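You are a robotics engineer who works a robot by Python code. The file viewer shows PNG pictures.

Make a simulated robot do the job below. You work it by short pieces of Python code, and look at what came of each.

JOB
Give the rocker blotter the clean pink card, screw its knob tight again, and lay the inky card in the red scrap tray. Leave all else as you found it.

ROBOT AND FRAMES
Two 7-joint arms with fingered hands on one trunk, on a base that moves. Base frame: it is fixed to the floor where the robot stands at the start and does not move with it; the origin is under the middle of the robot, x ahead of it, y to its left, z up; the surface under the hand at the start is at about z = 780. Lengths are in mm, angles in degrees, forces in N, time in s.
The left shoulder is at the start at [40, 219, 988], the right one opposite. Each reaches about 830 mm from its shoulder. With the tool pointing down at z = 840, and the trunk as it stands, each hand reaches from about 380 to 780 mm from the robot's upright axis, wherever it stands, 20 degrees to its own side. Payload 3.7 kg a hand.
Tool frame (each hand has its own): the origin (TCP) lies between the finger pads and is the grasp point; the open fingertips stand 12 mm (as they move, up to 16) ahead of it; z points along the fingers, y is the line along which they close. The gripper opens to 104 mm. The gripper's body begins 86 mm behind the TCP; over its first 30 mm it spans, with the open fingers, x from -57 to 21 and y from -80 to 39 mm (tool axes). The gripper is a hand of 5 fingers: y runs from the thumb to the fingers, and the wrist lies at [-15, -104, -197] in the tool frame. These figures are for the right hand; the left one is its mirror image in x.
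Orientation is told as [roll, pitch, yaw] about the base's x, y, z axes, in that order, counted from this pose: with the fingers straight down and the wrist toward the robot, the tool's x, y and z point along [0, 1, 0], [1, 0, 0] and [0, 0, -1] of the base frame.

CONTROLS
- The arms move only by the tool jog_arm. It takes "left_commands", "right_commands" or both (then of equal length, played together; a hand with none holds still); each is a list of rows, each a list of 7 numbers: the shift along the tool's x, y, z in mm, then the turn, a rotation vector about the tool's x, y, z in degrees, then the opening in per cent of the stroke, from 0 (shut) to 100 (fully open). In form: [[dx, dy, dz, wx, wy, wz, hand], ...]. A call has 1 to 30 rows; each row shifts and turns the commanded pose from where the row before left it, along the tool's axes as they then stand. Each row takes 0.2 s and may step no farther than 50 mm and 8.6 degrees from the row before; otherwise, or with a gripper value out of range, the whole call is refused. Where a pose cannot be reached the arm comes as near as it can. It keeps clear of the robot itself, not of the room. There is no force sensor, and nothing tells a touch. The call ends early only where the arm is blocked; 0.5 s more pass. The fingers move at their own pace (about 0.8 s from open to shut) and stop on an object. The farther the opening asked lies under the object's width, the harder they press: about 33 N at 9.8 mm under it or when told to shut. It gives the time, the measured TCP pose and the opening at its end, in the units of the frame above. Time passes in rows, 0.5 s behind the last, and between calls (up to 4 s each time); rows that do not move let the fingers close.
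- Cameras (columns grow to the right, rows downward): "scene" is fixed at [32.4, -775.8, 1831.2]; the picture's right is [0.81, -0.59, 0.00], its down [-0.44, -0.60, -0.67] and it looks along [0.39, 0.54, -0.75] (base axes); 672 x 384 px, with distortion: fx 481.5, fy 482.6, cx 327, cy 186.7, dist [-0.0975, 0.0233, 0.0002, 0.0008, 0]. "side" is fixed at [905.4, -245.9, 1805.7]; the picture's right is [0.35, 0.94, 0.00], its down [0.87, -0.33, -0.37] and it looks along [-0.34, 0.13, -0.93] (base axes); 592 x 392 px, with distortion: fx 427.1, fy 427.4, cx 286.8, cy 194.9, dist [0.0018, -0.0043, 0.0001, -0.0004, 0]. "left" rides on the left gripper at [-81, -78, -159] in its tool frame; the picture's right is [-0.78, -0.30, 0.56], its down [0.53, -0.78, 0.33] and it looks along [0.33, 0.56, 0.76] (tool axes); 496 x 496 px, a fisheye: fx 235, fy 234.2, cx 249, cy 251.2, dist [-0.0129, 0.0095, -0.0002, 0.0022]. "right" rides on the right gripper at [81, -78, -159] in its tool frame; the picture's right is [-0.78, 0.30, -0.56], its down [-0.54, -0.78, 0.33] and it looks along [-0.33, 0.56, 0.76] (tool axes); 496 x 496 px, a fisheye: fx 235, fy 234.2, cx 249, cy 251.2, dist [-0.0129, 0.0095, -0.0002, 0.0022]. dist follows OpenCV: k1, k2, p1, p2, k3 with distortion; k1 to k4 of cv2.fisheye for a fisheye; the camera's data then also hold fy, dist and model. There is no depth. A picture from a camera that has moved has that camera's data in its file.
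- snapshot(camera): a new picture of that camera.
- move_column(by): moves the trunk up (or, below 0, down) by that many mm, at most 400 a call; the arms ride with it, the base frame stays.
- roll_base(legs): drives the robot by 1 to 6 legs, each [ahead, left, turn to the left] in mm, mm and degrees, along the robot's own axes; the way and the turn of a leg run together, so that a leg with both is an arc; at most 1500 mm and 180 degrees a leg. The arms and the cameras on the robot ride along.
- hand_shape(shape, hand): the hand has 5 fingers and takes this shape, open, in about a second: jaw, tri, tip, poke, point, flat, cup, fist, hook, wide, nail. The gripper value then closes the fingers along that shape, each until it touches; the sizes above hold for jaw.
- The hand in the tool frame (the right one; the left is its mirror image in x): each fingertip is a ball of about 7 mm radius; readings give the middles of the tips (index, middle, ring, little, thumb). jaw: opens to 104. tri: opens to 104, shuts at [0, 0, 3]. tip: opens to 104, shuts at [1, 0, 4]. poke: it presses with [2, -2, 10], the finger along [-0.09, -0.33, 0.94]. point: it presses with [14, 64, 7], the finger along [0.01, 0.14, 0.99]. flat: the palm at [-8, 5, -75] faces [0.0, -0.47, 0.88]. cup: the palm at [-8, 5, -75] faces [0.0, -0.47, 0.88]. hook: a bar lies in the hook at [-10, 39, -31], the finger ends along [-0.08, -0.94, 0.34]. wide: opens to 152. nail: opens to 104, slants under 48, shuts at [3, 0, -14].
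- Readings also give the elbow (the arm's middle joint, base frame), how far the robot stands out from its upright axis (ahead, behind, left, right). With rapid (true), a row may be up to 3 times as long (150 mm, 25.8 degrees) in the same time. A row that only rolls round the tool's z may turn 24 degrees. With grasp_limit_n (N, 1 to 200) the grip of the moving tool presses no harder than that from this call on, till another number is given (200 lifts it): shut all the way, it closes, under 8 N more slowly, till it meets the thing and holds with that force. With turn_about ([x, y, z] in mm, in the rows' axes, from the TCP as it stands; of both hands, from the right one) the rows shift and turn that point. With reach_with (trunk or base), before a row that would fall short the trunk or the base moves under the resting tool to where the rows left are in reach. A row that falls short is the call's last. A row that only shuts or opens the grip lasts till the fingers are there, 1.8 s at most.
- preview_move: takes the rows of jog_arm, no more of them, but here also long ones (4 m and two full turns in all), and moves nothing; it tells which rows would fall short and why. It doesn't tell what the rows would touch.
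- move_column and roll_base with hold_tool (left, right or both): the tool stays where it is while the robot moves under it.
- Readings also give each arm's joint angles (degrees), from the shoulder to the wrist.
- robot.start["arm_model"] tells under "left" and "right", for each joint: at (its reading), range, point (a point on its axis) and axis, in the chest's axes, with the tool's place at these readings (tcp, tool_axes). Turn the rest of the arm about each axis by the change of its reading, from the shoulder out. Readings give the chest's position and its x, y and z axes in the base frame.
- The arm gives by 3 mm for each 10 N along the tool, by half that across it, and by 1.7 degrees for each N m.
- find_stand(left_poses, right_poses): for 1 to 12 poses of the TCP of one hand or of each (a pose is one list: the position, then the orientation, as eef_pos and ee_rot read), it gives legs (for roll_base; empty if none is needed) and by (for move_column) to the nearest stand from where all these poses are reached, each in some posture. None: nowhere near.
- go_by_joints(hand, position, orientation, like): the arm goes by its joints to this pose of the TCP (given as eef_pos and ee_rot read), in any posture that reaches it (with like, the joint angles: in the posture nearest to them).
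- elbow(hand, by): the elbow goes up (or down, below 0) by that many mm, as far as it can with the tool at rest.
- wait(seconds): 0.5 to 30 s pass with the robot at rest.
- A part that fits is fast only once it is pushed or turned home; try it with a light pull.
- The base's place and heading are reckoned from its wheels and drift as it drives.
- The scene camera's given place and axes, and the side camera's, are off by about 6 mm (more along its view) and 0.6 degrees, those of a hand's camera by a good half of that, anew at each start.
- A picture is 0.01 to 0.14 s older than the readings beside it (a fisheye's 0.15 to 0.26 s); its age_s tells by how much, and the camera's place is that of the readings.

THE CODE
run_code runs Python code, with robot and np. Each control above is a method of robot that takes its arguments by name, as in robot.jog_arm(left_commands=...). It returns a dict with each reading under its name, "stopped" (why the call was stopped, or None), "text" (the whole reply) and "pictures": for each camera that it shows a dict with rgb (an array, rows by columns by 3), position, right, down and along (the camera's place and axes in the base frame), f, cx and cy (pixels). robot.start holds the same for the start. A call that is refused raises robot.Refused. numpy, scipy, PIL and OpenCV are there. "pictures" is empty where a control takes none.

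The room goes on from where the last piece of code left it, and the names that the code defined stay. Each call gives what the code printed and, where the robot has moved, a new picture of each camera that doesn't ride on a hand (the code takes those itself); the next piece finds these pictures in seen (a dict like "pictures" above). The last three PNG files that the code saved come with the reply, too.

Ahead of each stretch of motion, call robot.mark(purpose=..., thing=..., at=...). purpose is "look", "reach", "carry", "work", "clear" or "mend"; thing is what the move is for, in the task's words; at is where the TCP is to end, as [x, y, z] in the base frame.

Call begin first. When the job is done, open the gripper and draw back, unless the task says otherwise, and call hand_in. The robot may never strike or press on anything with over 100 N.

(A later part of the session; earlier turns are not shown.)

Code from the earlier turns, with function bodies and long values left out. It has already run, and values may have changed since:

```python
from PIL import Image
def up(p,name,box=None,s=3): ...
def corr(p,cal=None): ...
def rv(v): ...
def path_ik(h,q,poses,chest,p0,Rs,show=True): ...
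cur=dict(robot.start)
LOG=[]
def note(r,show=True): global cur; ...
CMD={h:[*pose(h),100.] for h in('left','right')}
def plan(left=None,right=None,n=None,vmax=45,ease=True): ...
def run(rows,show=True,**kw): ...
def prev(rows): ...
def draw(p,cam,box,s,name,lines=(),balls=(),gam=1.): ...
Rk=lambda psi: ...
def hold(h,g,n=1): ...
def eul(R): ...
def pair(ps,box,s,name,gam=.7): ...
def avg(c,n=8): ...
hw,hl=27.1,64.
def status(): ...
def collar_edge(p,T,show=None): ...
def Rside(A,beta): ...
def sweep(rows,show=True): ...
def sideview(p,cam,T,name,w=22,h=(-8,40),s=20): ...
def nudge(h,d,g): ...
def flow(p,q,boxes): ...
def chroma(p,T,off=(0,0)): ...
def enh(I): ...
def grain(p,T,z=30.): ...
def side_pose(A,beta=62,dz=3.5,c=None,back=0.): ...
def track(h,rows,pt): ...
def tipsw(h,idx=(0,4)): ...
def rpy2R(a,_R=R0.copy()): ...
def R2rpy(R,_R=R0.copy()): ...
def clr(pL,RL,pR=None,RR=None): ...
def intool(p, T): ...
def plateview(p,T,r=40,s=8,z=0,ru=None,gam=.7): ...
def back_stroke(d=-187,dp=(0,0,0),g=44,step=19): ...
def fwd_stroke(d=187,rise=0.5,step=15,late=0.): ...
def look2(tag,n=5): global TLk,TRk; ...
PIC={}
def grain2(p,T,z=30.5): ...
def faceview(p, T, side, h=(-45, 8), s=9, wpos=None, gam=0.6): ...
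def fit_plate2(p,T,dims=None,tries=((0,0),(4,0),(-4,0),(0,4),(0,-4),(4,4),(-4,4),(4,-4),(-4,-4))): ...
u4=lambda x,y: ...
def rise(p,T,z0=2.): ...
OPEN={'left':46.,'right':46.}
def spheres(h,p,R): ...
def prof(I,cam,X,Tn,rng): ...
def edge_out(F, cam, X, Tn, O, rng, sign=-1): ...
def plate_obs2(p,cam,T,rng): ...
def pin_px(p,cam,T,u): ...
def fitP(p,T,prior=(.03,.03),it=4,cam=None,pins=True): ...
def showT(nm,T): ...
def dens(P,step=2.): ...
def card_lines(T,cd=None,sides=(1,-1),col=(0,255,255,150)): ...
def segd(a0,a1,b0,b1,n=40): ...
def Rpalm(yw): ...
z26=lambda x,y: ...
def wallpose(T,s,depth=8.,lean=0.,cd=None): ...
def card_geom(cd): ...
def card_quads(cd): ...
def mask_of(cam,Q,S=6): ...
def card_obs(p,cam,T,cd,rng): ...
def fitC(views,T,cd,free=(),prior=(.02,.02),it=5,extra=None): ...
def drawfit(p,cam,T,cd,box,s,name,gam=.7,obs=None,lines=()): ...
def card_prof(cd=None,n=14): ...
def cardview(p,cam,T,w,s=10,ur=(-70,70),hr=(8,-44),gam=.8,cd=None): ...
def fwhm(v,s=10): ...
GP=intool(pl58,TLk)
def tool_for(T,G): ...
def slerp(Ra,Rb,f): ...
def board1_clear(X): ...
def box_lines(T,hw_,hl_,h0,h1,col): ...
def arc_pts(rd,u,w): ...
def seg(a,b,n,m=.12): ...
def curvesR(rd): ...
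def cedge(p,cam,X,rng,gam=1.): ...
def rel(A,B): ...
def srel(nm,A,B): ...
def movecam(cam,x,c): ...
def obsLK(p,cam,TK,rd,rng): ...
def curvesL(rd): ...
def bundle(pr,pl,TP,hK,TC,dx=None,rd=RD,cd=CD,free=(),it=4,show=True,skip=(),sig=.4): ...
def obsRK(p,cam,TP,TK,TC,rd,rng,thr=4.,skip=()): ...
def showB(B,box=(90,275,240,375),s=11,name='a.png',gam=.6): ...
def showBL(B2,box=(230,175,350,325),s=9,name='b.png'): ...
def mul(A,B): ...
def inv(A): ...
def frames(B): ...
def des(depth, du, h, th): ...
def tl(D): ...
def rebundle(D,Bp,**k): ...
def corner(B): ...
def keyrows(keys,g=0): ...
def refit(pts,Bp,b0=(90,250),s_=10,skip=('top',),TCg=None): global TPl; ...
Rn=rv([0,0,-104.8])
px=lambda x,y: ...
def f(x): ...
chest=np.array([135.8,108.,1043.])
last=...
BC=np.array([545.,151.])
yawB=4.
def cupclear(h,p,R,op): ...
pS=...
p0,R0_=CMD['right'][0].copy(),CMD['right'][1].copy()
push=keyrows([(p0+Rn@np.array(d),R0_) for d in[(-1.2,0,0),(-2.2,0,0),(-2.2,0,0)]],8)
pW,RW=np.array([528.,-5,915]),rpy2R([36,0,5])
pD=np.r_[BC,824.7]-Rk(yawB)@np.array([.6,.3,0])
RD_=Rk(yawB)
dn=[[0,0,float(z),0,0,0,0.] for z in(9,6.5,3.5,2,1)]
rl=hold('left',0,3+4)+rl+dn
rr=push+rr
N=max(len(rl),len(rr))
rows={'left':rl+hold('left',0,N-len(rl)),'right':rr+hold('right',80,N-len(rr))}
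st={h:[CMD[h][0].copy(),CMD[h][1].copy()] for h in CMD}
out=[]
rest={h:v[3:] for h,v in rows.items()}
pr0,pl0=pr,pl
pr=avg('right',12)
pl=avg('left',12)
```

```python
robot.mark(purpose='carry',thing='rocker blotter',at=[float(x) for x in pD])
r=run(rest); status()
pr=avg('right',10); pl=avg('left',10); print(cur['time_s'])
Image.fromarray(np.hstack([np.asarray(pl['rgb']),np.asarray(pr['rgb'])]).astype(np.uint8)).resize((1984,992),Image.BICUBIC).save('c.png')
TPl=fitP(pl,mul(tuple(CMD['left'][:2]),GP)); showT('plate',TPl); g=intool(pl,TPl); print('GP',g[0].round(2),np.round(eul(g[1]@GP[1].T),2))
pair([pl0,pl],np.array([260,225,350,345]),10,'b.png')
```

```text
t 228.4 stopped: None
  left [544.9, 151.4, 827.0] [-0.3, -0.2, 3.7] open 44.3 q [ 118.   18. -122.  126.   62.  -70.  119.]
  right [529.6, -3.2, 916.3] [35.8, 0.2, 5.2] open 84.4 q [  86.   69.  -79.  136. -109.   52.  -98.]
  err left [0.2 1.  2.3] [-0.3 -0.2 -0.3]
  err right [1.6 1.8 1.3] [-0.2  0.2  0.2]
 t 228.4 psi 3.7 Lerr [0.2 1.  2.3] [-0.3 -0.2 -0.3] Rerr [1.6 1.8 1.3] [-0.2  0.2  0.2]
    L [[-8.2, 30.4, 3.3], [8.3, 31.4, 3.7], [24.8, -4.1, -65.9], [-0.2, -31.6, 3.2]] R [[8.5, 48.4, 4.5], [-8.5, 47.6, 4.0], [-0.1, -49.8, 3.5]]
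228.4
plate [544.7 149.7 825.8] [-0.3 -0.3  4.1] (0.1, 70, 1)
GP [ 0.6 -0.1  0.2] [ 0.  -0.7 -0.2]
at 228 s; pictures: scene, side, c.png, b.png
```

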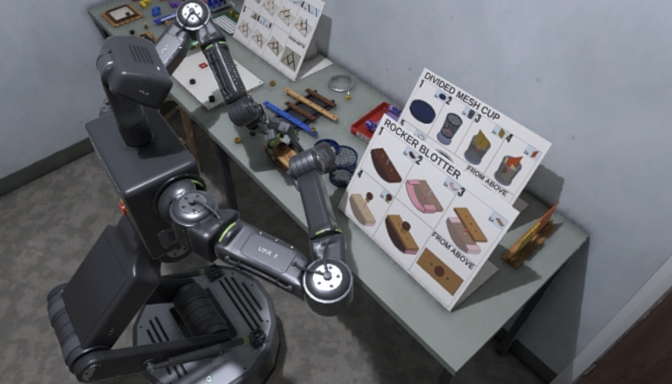

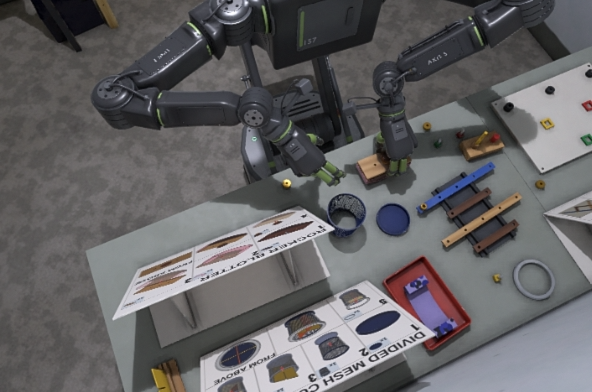

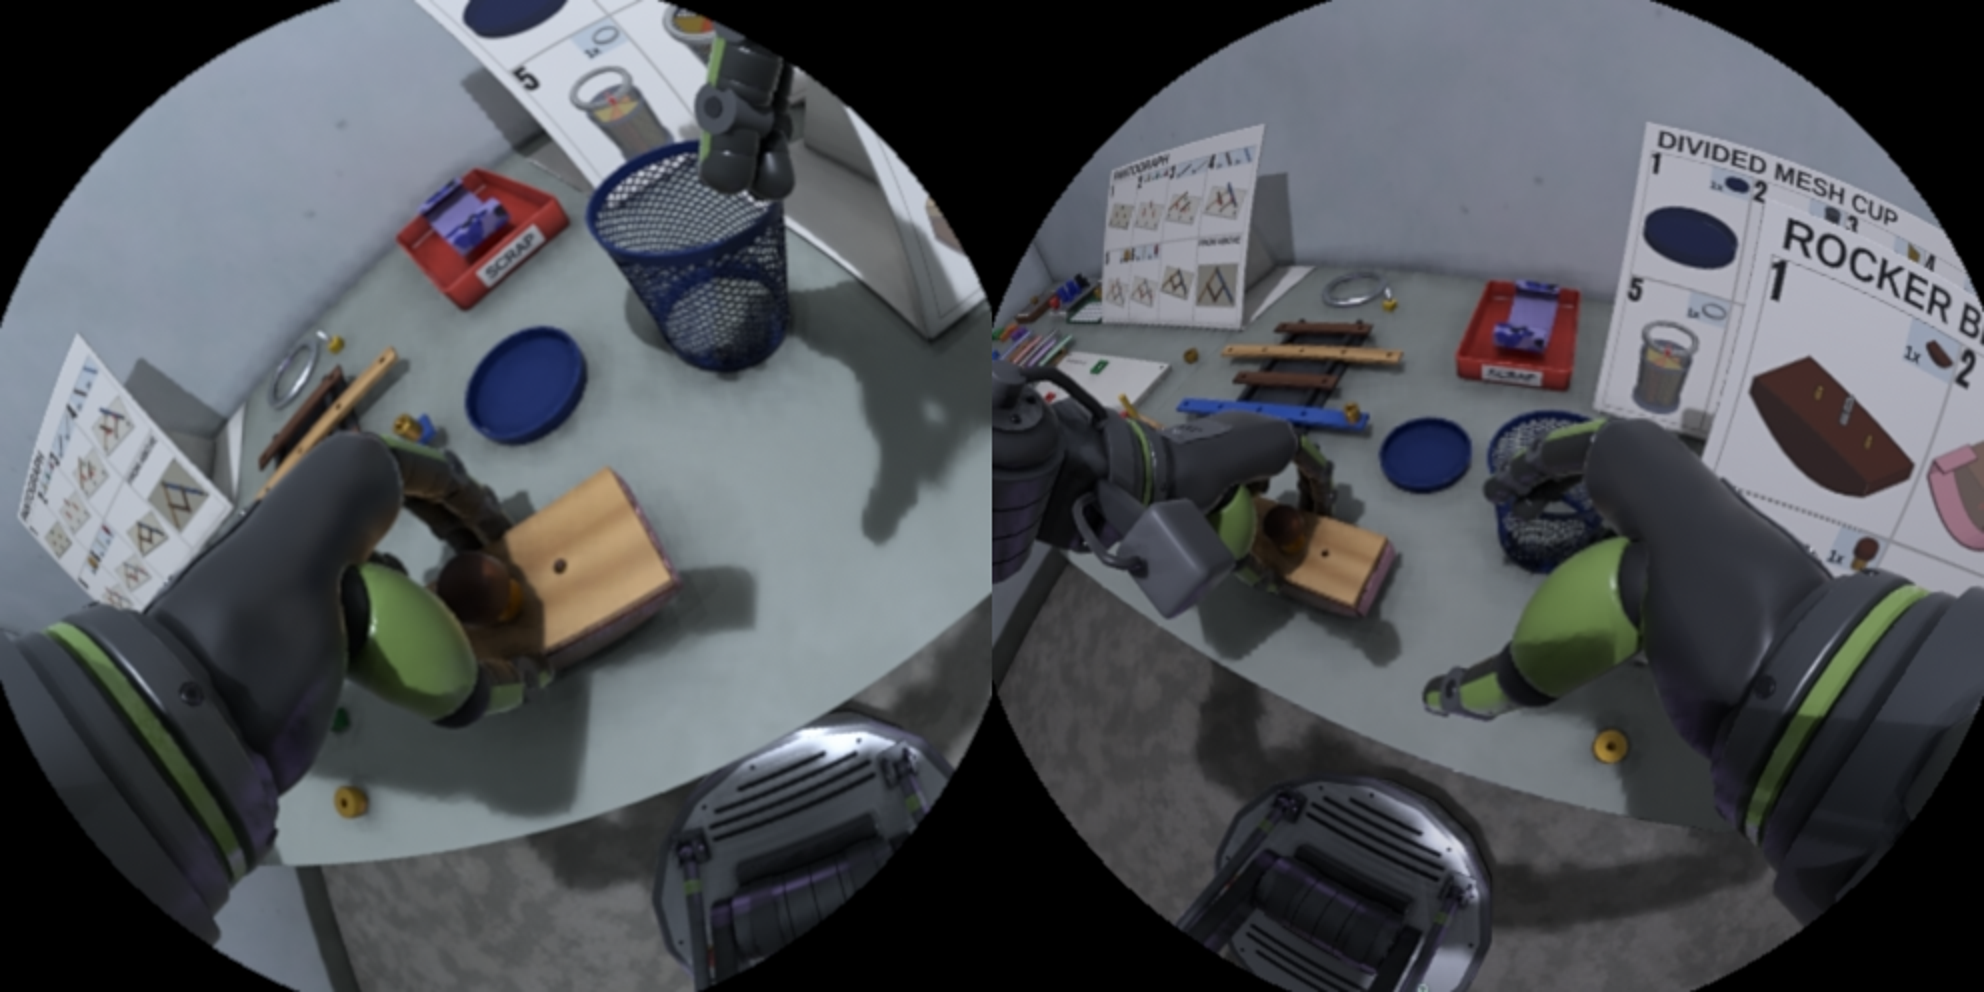

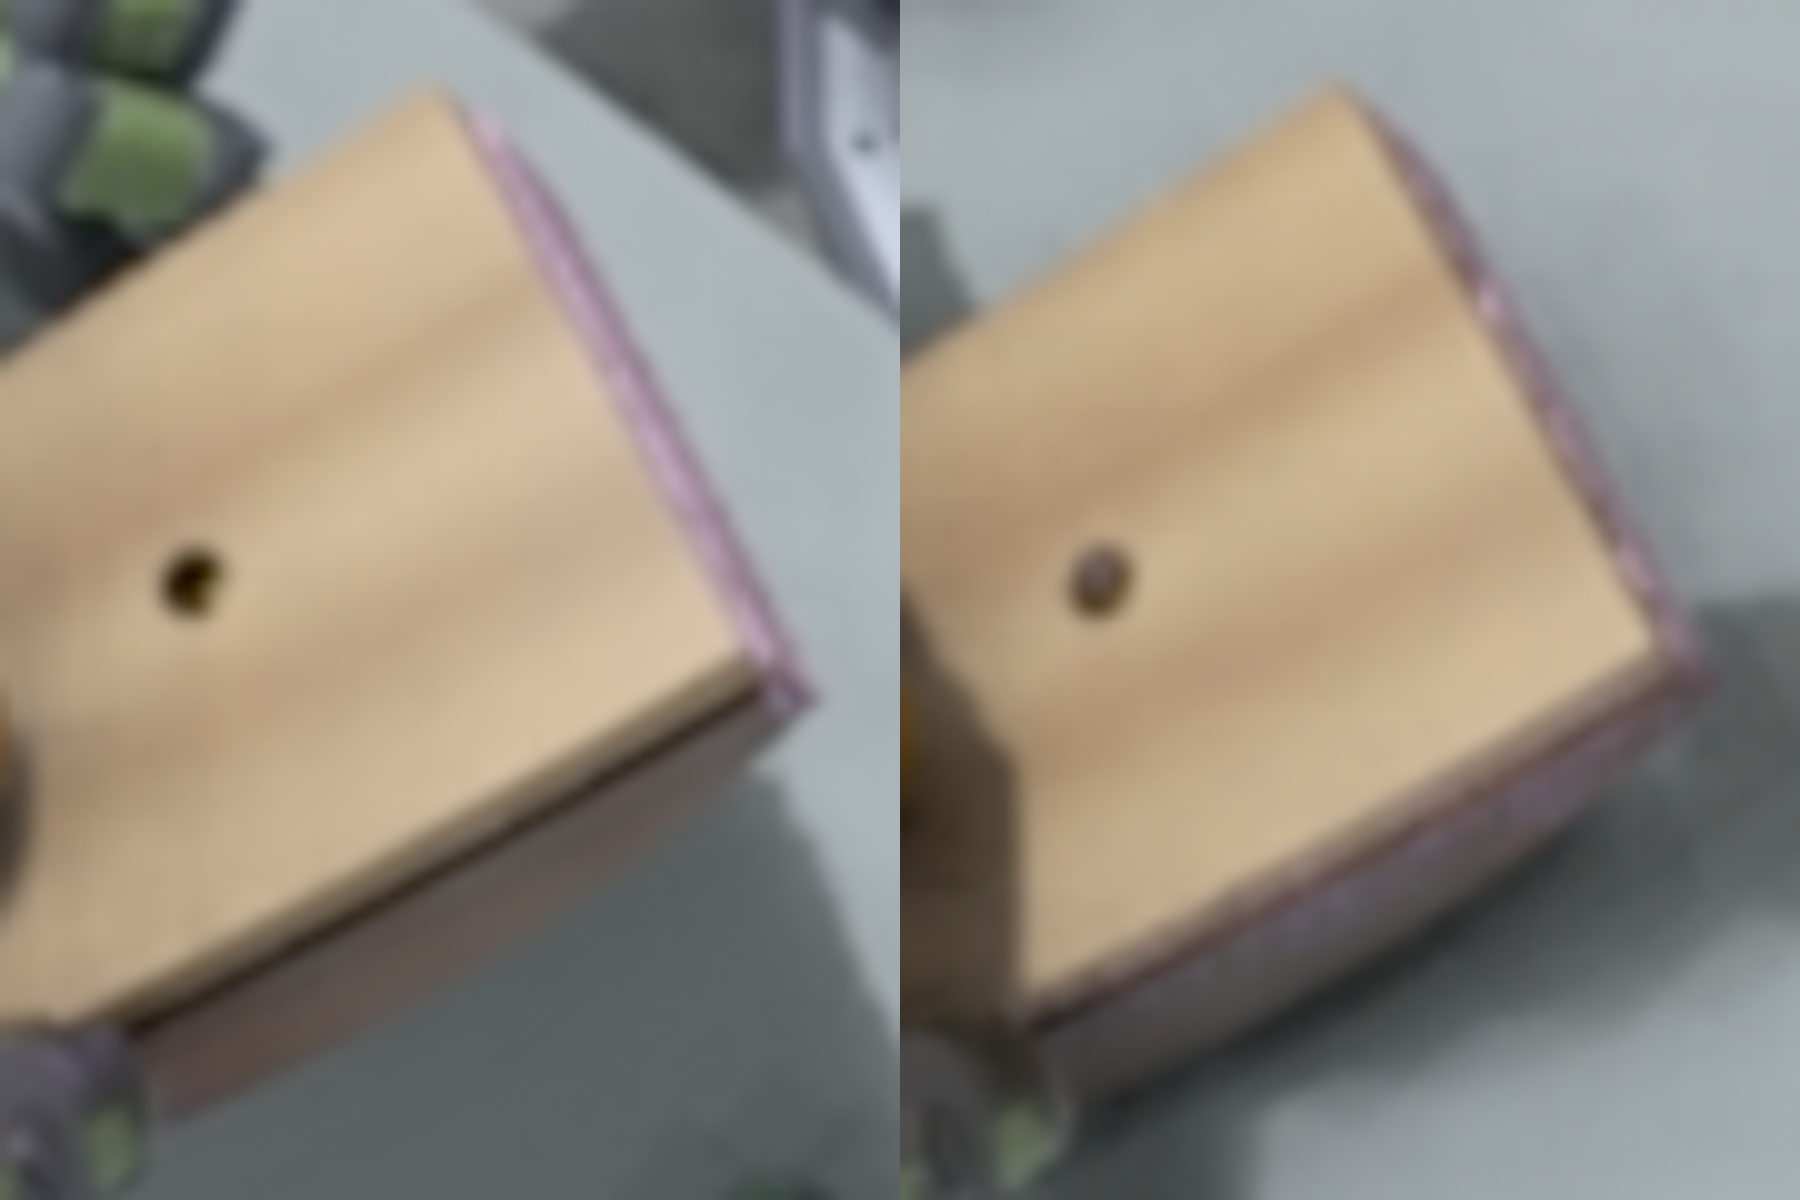

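```python
TPr=fitP(pr,(TPl[0]+[0,3,0],TPl[1]),prior=(.05,.3)); showT('plate R',TPr); g=intool(pr,TPr); Tc=mul(tuple(CMD['right'][:2]),g); print('in right command space',Tc[0].round(1),eul(Tc[1]).round(1))
draw(pr,corr(pr),np.array([110,230,230,330]),12,'a.png',gam=.6,lines=box_lines(TPr,hw,hl,0,-7.4,(255,255,0,110))+card_lines(mul(TPr,(np.array([0,0,-7.5]),np.eye(3))),col=(0,255,255,90)))
pS=np.array([545.,151,823.5])+rv([0,0,4])@[0,-55,-7.8]; RS=rpy2R([39,0,4]); pA=pS-RS[:,2]*22
pL=np.array([544.7,150.6,869.]); 
rl=hold('left',58,1)+plan(left=[(CMD['left'][0]+[0,0,12],Rk(1),62),(pL,Rk(-30),75)])['left']
rr=hold('right',80,3)+plan(right=[(pS-RS[:,2]*75,RS,76),(pA,RS,72)],vmax=32)['right']; N=max(len(rl),len(rr)); print(len(rl),len(rr))
rows={'left':rl+hold('left',75,N-len(rl)),'right':rr+hold('right',72,N-len(rr))}
OPEN['left']=100; OPEN['right']=76; sweep(rows); prev(rows)
st={h:[CMD[h][0].copy(),CMD[h][1].copy()] for h in CMD}; out=[]
for i in range(N):
    for h in st: st[h][0]=st[h][0]+st[h][1]@np.array(rows[h][i][:3]); st[h][1]=st[h][1]@rv(rows[h][i][3:6])
    out.append(cupclear('right',*st['right'],80)[0])
print(out)
def handgap(pl_,Rl,pr_,Rr):
    SL,SR=spheres('left',pl_,Rl),spheres('right',pr_,Rr); return sorted((round(float(np.linalg.norm(c-c2)-r-r2),0),k,k2) for k,(c,r) in SL.items() for k2,(c2,r2) in SR.items())[:2]
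OPEN['left']=46; OPEN['right']=50
for yaw in(-20,-28,-60,-120,-160,-190,-215): print(yaw,handgap(np.array([545,151,851.]),Rk(yaw),pS,RS),'old',handgap(np.array([543.4,151.2,851.]),Rk(yaw),np.array([548,116,806.]),rpy2R([42,0,7])))
```

```text
plate R [542.7 151.5 828.4] [-0.8 -0.5  4.3] (0.11, 85, 1)
in right command space [542.8 149.3 826.3] [-0.7 -0.7  4. ]
6 8
closest hands (21.1, 6, 'tipI', 'tipI')
{('left', 'cam'): (973, 0, [467.0, 61.0, 995.0]), ('left', 'wrist'): (974, 0, [440.0, 158.0, 1022.0]), ('left', 'palm'): (888, 0, [534.0, 165.0, 930.0]), ('left', 'litmcp'): (883, 0, [571.0, 199.0, 895.0]), ('right', 'cam'): (996, 7, [469.0, 35.0, 1018.0]), ('right', 'wrist'): (928, 7, [456.0, -60.0, 976.0]), ('right', 'palm'): (863, 7, [545.0, 4.0, 905.0]), ('right', 'litmcp'): (846, 7, [585.0, 4.0, 858.0])}
8 rows: every row is in reach
left fingertips at the last pose, as now bent (base frame): [[568.0, 129.0, 867.0], [577.0, 143.0, 867.0], [554.0, 175.0, 937.0], [559.0, 186.0, 942.0], [518.0, 167.0, 868.0]]
right fingertips at the last pose, as now bent (base frame): [[598.0, 96.0, 837.0], [599.0, 82.0, 825.0], [547.0, 28.0, 862.0], [547.0, 15.0, 860.0], [500.0, 81.0, 832.0]]
[(40.0, 'tipM'), (40.0, 'tipM'), (40.0, 'tipM'), (28.0, 'tipM'), (16.0, 'tipM'), (19.0, 'litmcp'), (4.0, 'litmcp'), (7.0, 'litmcp')]
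-20 [(20.0, 'cam', 'cam'), (27.0, 'tipI', 'tipI')] old [(22.0, 'cam', 'cam'), (22.0, 'idxpip', 'idxmcp')]
-28 [(25.0, 'tipI', 'tipI'), (27.0, 'idxpip', 'idxpip')] old [(17.0, 'idxpip', 'idxmcp'), (24.0, 'tipI', 'idxpip')]
-60 [(25.0, 'idxpip', 'idxmcp'), (25.0, 'tipM', 'tipI')] old [(13.0, 'idxpip', 'idxmcp'), (21.0, 'idxpip', 'palm')]
-120 [(29.0, 'idxpip', 'thumbmcp'), (30.0, 'litpip', 'idxmcp')] old [(18.0, 'litpip', 'idxmcp'), (20.0, 'idxpip', 'thenar')]
-160 [(32.0, 'litmcp', 'palm'), (33.0, 'litmcp', 'thenar')] old [(18.0, 'litpip', 'palm'), (22.0, 'litpip', 'thenar')]
-190 [(31.0, 'litpip', 'thenar'), (32.0, 'litpip', 'thumbmcp')] old [(18.0, 'litpip', 'thenar'), (27.0, 'litpip', 'thumbmcp')]
-215 [(27.0, 'thumbip', 'idxpip'), (27.0, 'tipT', 'tipI')] old [(20.0, 'thumbip', 'idxmcp'), (24.0, 'tipT', 'idxpip')]
at 228 s; pictures: scene, side, a.png
```

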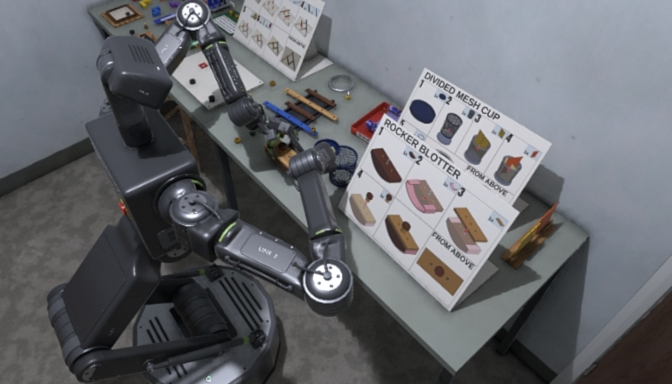

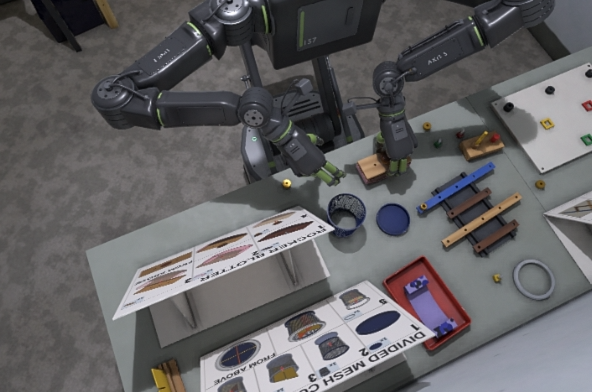

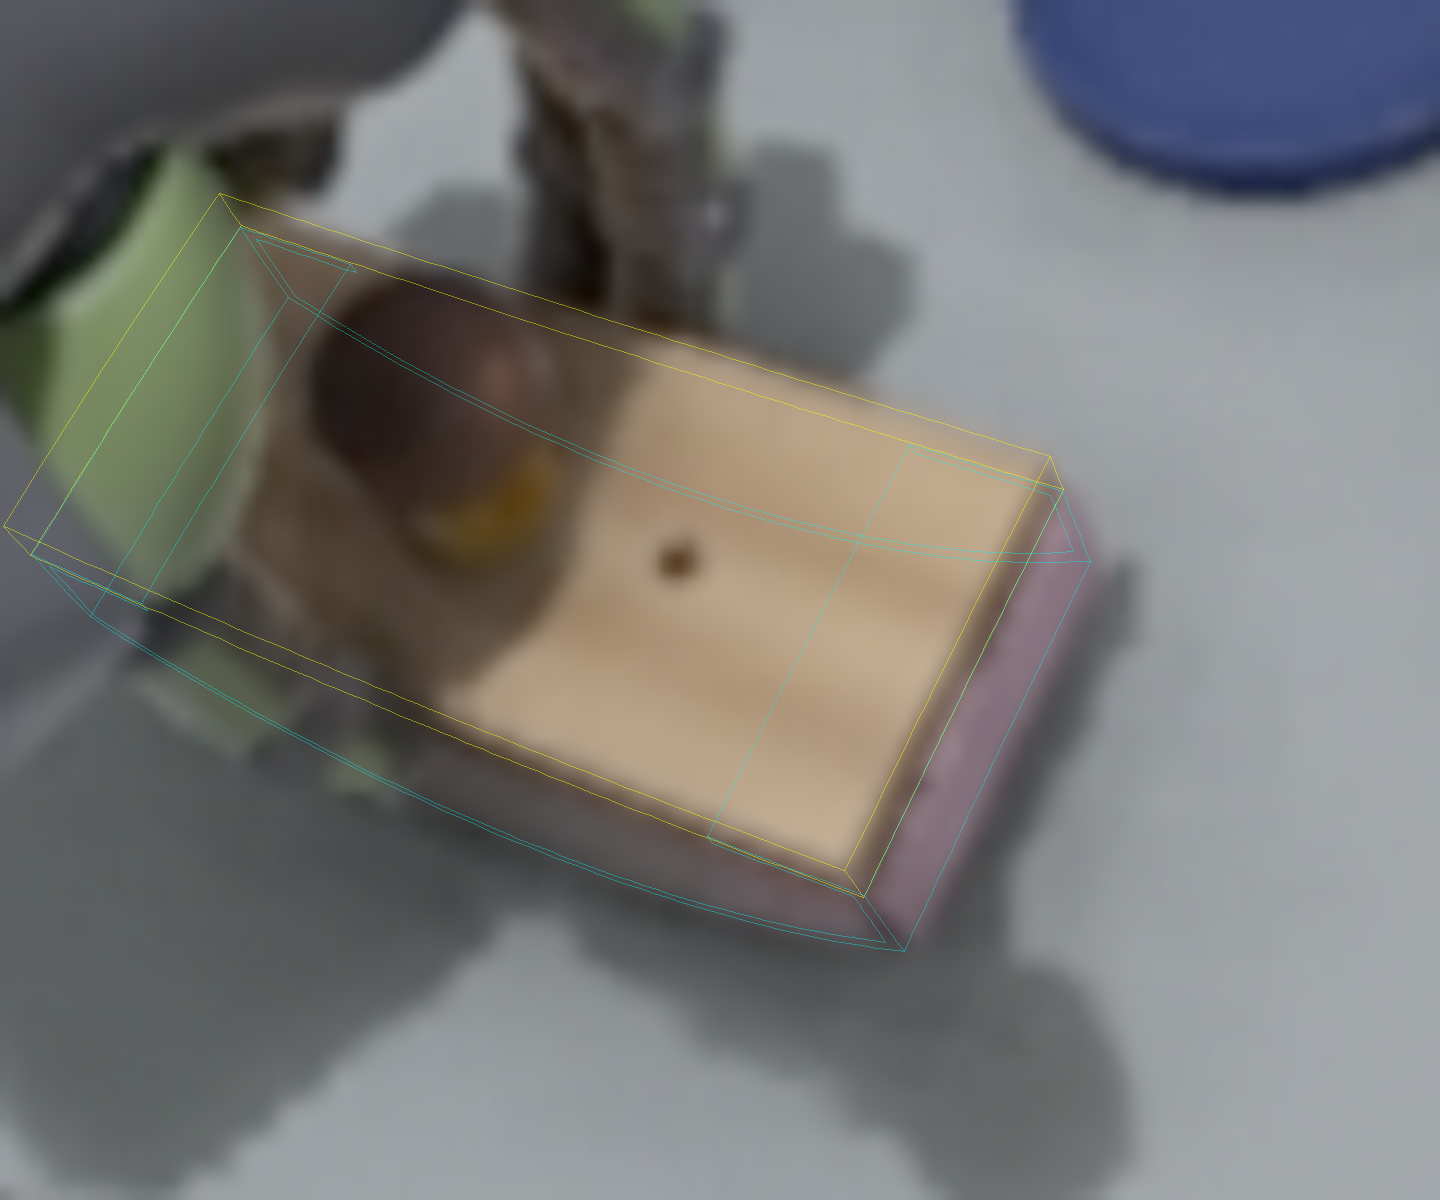

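```python
pS=np.array([544.,150.5,824.])+rv([0,0,4])@[0,-55,-7.8]; RS=rpy2R([39,0,4])
rl=hold('left',58,1)+plan(left=[(CMD['left'][0]+[0,0,12],Rk(1),62),(pL,Rk(-28),75)])['left']
rr=hold('right',80,3)+plan(right=[(pS+[-10,-42,72],RS,76),(pS+[-2,-5,27],RS,73),(pS,RS,70)],vmax=30)['right']; N=max(len(rl),len(rr)); print(len(rl),len(rr))
rows={'left':rl+hold('left',75,N-len(rl)),'right':rr+hold('right',70,N-len(rr))}
OPEN['left']=78; OPEN['right']=76; sweep(rows)
st={h:[CMD[h][0].copy(),CMD[h][1].copy()] for h in CMD}; out=[]
for i in range(N):
    for h in st: st[h][0]=st[h][0]+st[h][1]@np.array(rows[h][i][:3]); st[h][1]=st[h][1]@rv(rows[h][i][3:6])
    out.append(cupclear('right',*st['right'],80)[0])
print(out)
if min(o[0] for o in out)>=10:
    robot.mark(purpose='reach',thing='rocker blotter and its knob',at=[float(x) for x in pS])
    r=run(rows); r=note(robot.hand_shape(shape='tip',hand='left')); CMD['left'][2]=100.; status()
    pr=avg('right',10); pl=avg('left',10); print(cur['time_s'])
    Image.fromarray(np.hstack([np.asarray(pl['rgb']),np.asarray(pr['rgb'])]).astype(np.uint8)).resize((1984,992),Image.BICUBIC).save('c.png')
```

```text
6 10
closest hands (12.7, 7, 'tipI', 'tipI')
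{('left', 'cam'): (973, 0, [467.0, 61.0, 995.0]), ('left', 'wrist'): (974, 0, [440.0, 158.0, 1022.0]), ('left', 'palm'): (888, 0, [534.0, 165.0, 930.0]), ('left', 'litmcp'): (883, 0, [571.0, 199.0, 895.0]), ('right', 'cam'): (979, 9, [467.0, 48.0, 1001.0]), ('right', 'wrist'): (912, 9, [454.0, -47.0, 960.0]), ('right', 'palm'): (846, 9, [543.0, 17.0, 888.0]), ('right', 'litmcp'): (829, 9, [583.0, 17.0, 841.0])}
[(40.0, 'tipM'), (40.0, 'tipM'), (40.0, 'tipM'), (36.0, 'tipM'), (33.0, 'tipM'), (36.0, 'tipM'), (26.0, 'litmcp'), (14.0, 'litmcp'), (12.0, 'litmcp'), (12.0, 'litmcp')]
t 232.1 stopped: None
  left [545.5, 152.2, 871.3] [0.0, -0.1, -28.4] open 78.2 q [ 125.   31. -122.  127.   67.  -49.   79.]
  right [550.5, 95.6, 817.9] [39.0, 0.1, 4.2] open 74.9 q [  72.   48.  -87.  129. -144.   51.  -76.]
  err left [0.8 1.6 2.3] [-0.  -0.1 -0.4]
  err right [ 2.7 -0.   1.7] [-0.   0.1  0.2]
t 233.0 stopped: None
  left [545.5, 152.2, 871.3] [0.0, -0.1, -28.4] open 89.9 q [ 125.   31. -122.  127.   67.  -49.   79.]
  right [550.7, 95.7, 818.0] [39.0, 0.0, 4.2] open 74.9 q [  72.   48.  -87.  129. -144.   51.  -76.]
 t 233.0 psi -28.4 Lerr [0.8 1.6 2.3] [-0.  -0.1 -0.4] Rerr [2.9 0.1 1.8] [ 0.  -0.   0.2]
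    L [[-0.8, 57.3, 1.8], [8.5, -3.7, -43.1], [24.2, -6.9, -55.7], [0.1, -59.2, 1.5]] R [[9.5, 43.1, 3.6], [-9.0, 43.6, 4.5], [0.2, -43.9, 3.2]]
233.0
at 236 s; pictures: scene, side, c.png
```

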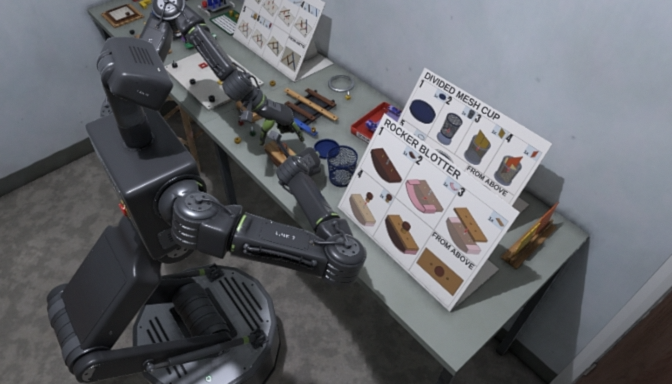

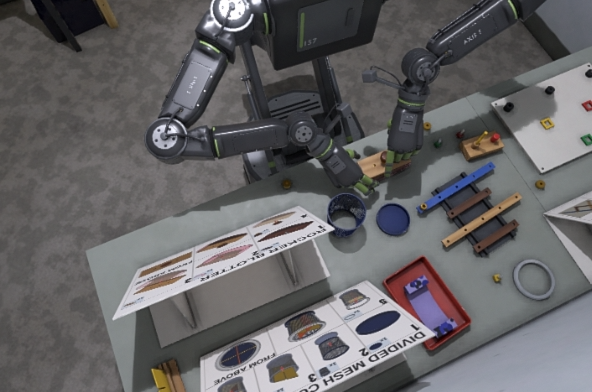

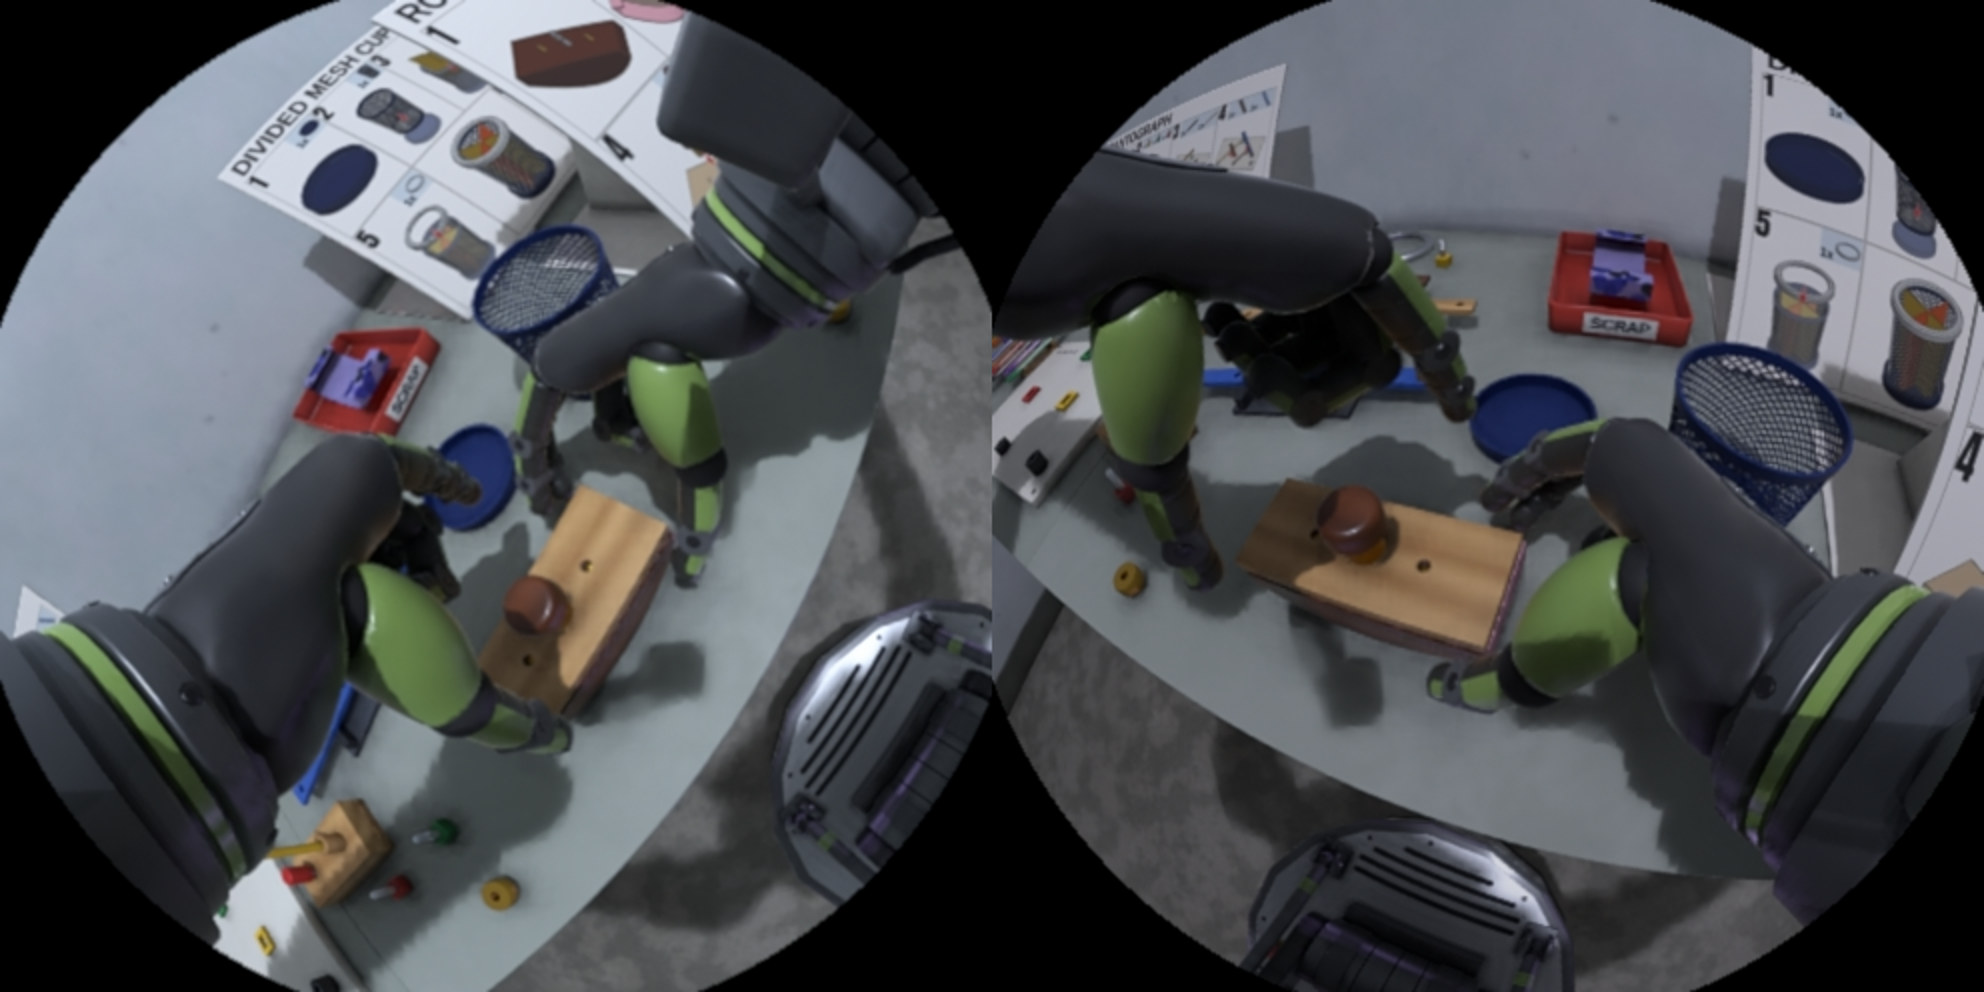

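```python
pr=avg('right',14); pl=avg('left',14); print(cur['time_s'])
TPr=fitP(pr,TPr,prior=(.02,.05)); showT('plate R',TPr); gR=intool(pr,TPr); Tc=mul(tuple(CMD['right'][:2]),gR); print('in right command space',Tc[0].round(1),eul(Tc[1]).round(1))
TPl=fitP(pl,TPl,prior=(.02,.05)); showT('plate L',TPl); gL=intool(pl,TPl); Tcl=mul(tuple(CMD['left'][:2]),gL); print('in left command space',Tcl[0].round(1),eul(Tcl[1]).round(1))
print('tips in plate',[rel(gR,(np.array(cur['right_fingertips'][i],float),np.eye(3)))[0].round(1) for i in(0,1,4)], 'tool',rel(gR,(np.zeros(3),np.eye(3)))[0].round(1))
a1=grain(pr,TPr,z=33); a2=grain(pl,TPl,z=33); print(a1[:2],a2[:2],rise(pr,TPr),rise(pl,TPl))
Image.fromarray(np.hstack([a1[2],a2[2]])).save('b.png')
draw(pr,corr(pr),np.array([115,230,285,350]),10,'a.png',gam=.6,lines=box_lines(TPr,hw,hl,0,-7.4,(255,255,0,90))+card_lines(mul(TPr,(np.array([0,0,-7.5]),np.eye(3))),col=(0,255,255,70)))
pd=avg('side',10); up(pd,'c.png',(345,135,425,195),16)
```

```text
233.0
plate R [542.4 150.9 823.6] [-0.1  0.1  3.9] (0.09, 112, 1)
in right command space [543.  150.2 821.1] [-0.1 -0.   3.6]
plate L [543.6 149.4 823.7] [-0.4 -0.2  3.8] (0.1, 90, 2)
in left command space [544.1 150.2 822.2] [-0.3 -0.1  4.2]
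tips in plate [array([ 44.5, -44.7,  -1.9]), array([ 45.1, -58.5, -14.2]), array([-42.5, -52.9,  -7.4])] tool [  1.4 -54.7  -5.1]
(282, np.float64(0.6237446091976321)) (284, np.float64(0.6375980550765148)) (0.13, -0.24) (0.66, -0.9)
at 244 s; pictures: b.png, a.png, c.png
```

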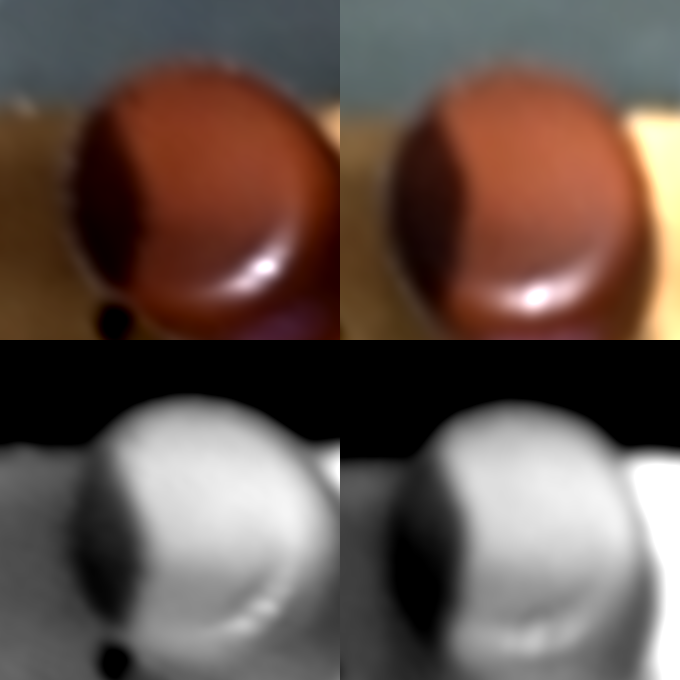

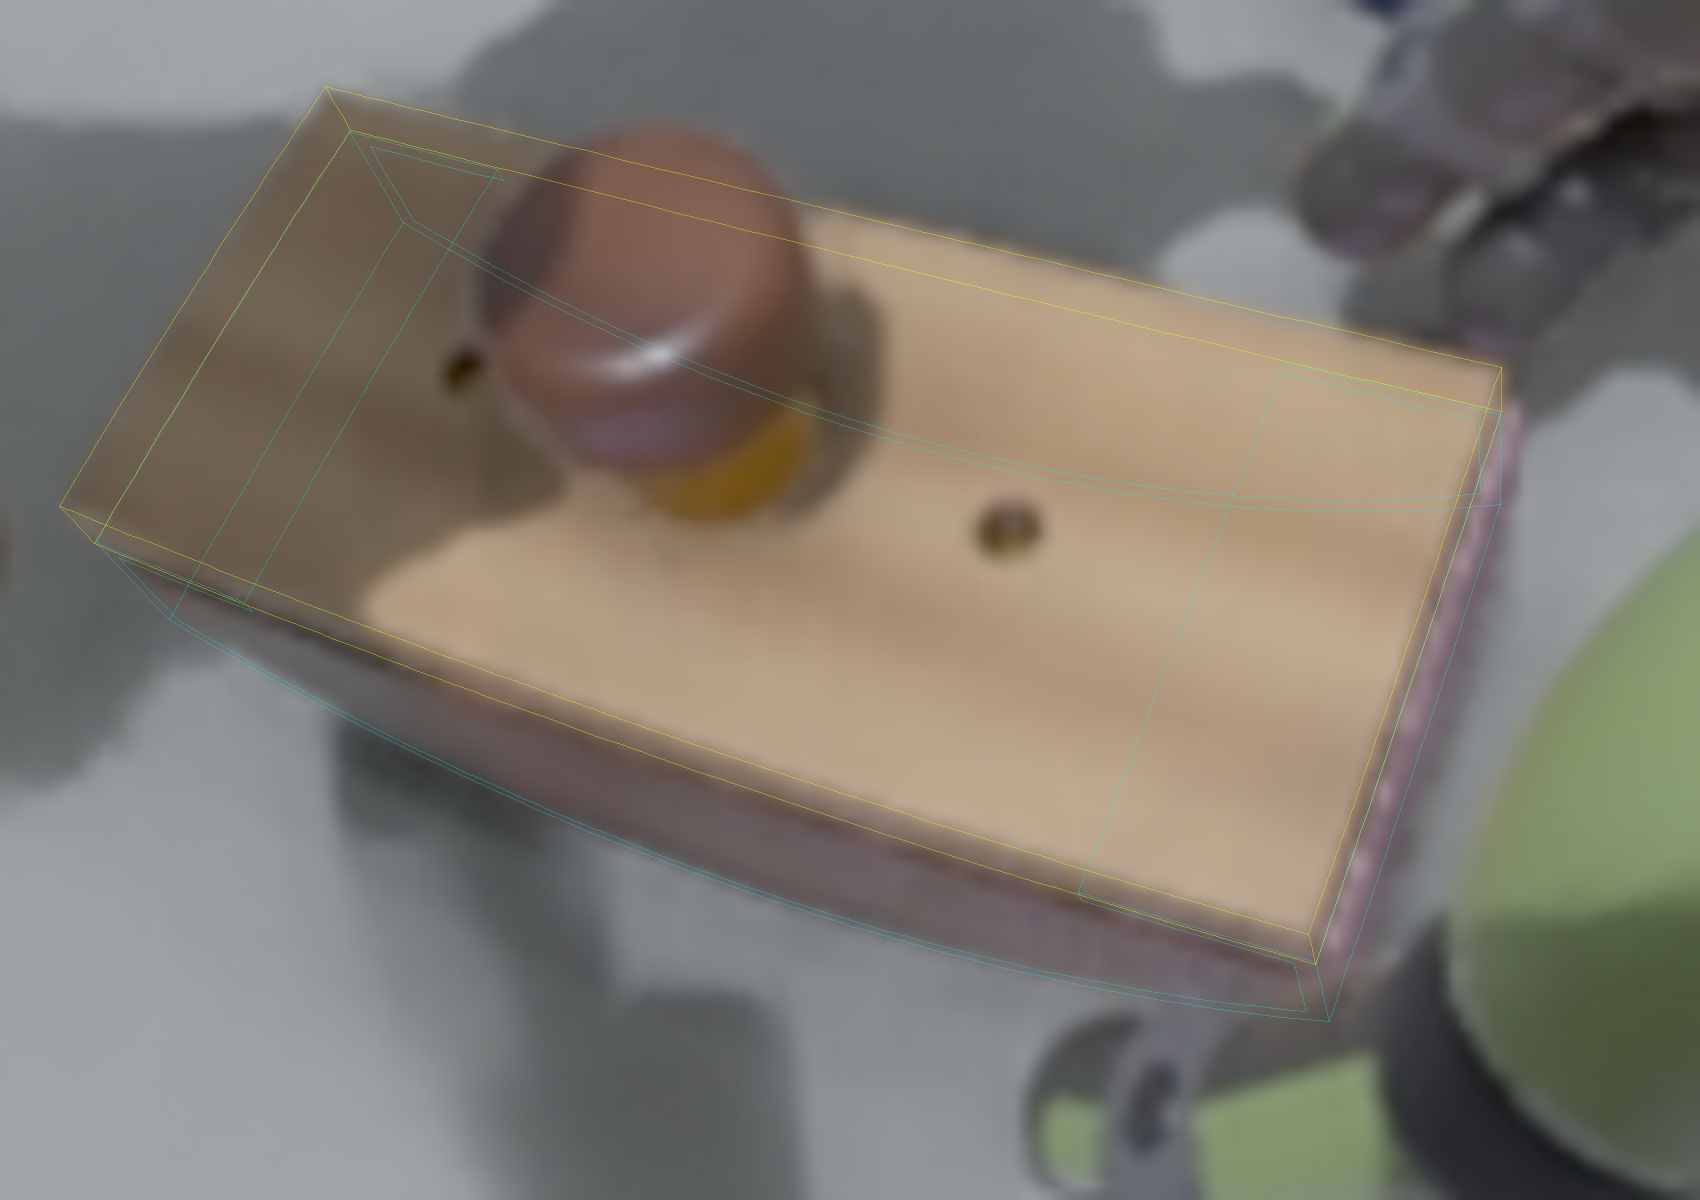

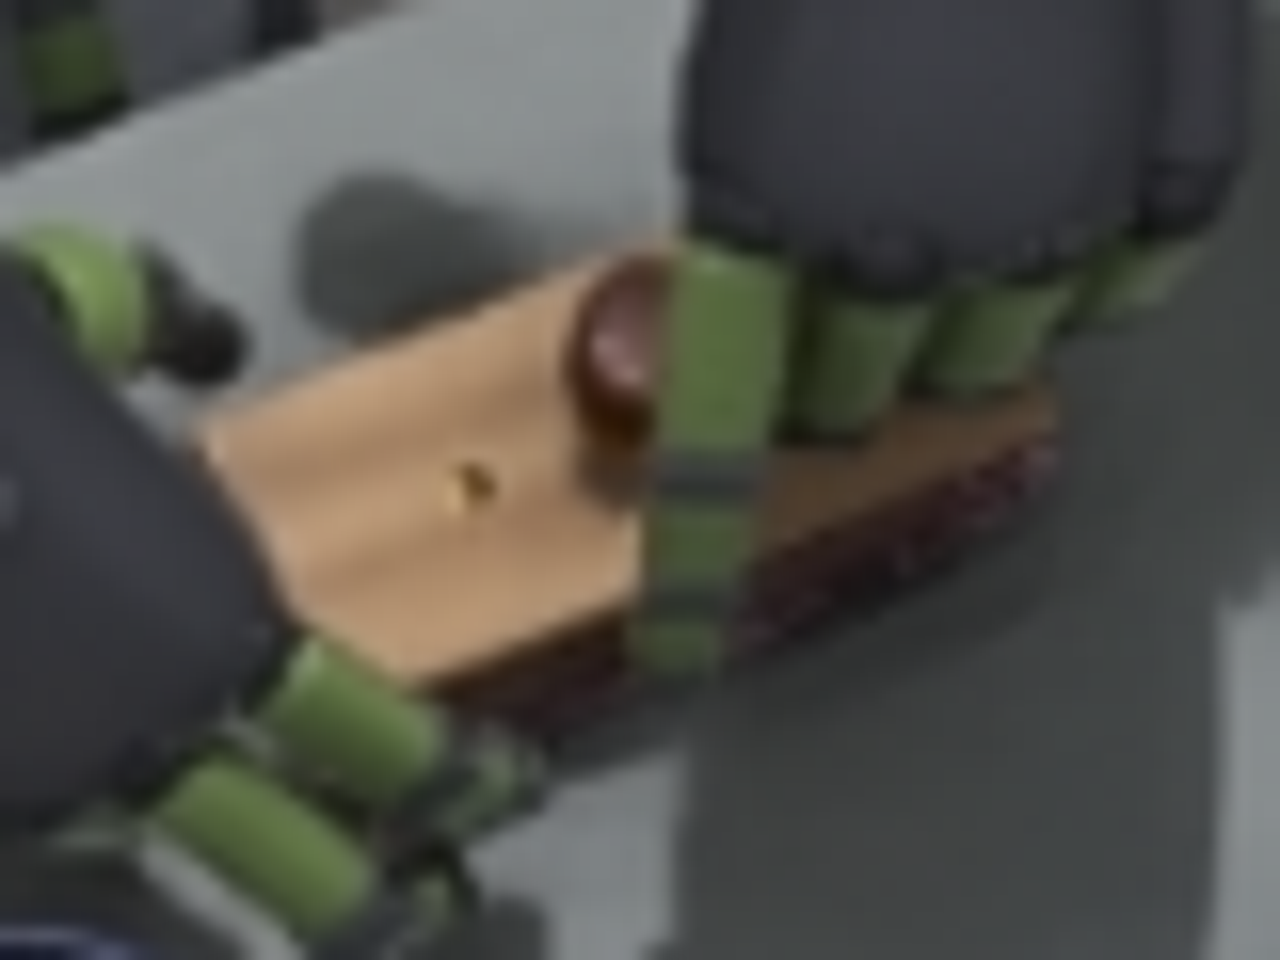

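```python
print(PIC.keys())
prn=avg('right',10); print(cur['time_s'],np.abs(np.asarray(prn['rgb'])-np.asarray(pr['rgb']))[230:350,115:285].max())
ims=[]
for k in list(PIC.keys()):
    v=PIC[k]
    try:
        p_,T_=v[1],v[3]; T_=fitP(p_,T_,prior=(.02,.05)); print(k,T_[0].round(1),rise(p_,T_)); ims.append(np.array(sideview(p_,corr(p_),T_,None,w=20,s=10)))
    except Exception as e: print(k,e)
T_=fitP(prn,TPr,prior=(.02,.05)); print('now',T_[0].round(1),rise(prn,T_)); ims=ims[:1]+ims[-3:]+[np.array(sideview(prn,corr(prn),T_,None,w=20,s=10))]
Image.fromarray(np.hstack(ims)).save('a.png')
```

```text
dict_keys([29, 30, 31, 32, 33, 35, 36, 37, 38])
233.0 5.600000000000001
29 [541.  153.9 823.4] (-1.2, 0.12)
30 [542.6 152.6 823.4] (-0.41, 0.1)
31 [543.5 151.9 823.1] (-0.76, -0.01)
32 [543.2 152.2 823.8] (-0.88, -0.18)
33 [543.2 152.3 825.4] (-0.01, -0.63)
35 [543.  152.7 824.5] (0.06, 0.66)
36 [542.7 153.  825.3] (0.18, 0.52)
37 [542.7 152.1 825.2] (0.64, 0.63)
38 [543.2 151.5 827. ] (0.0, 0.52)
now [542.4 150.9 823.6] (0.1, -0.22)
at 247 s; pictures: a.png
```

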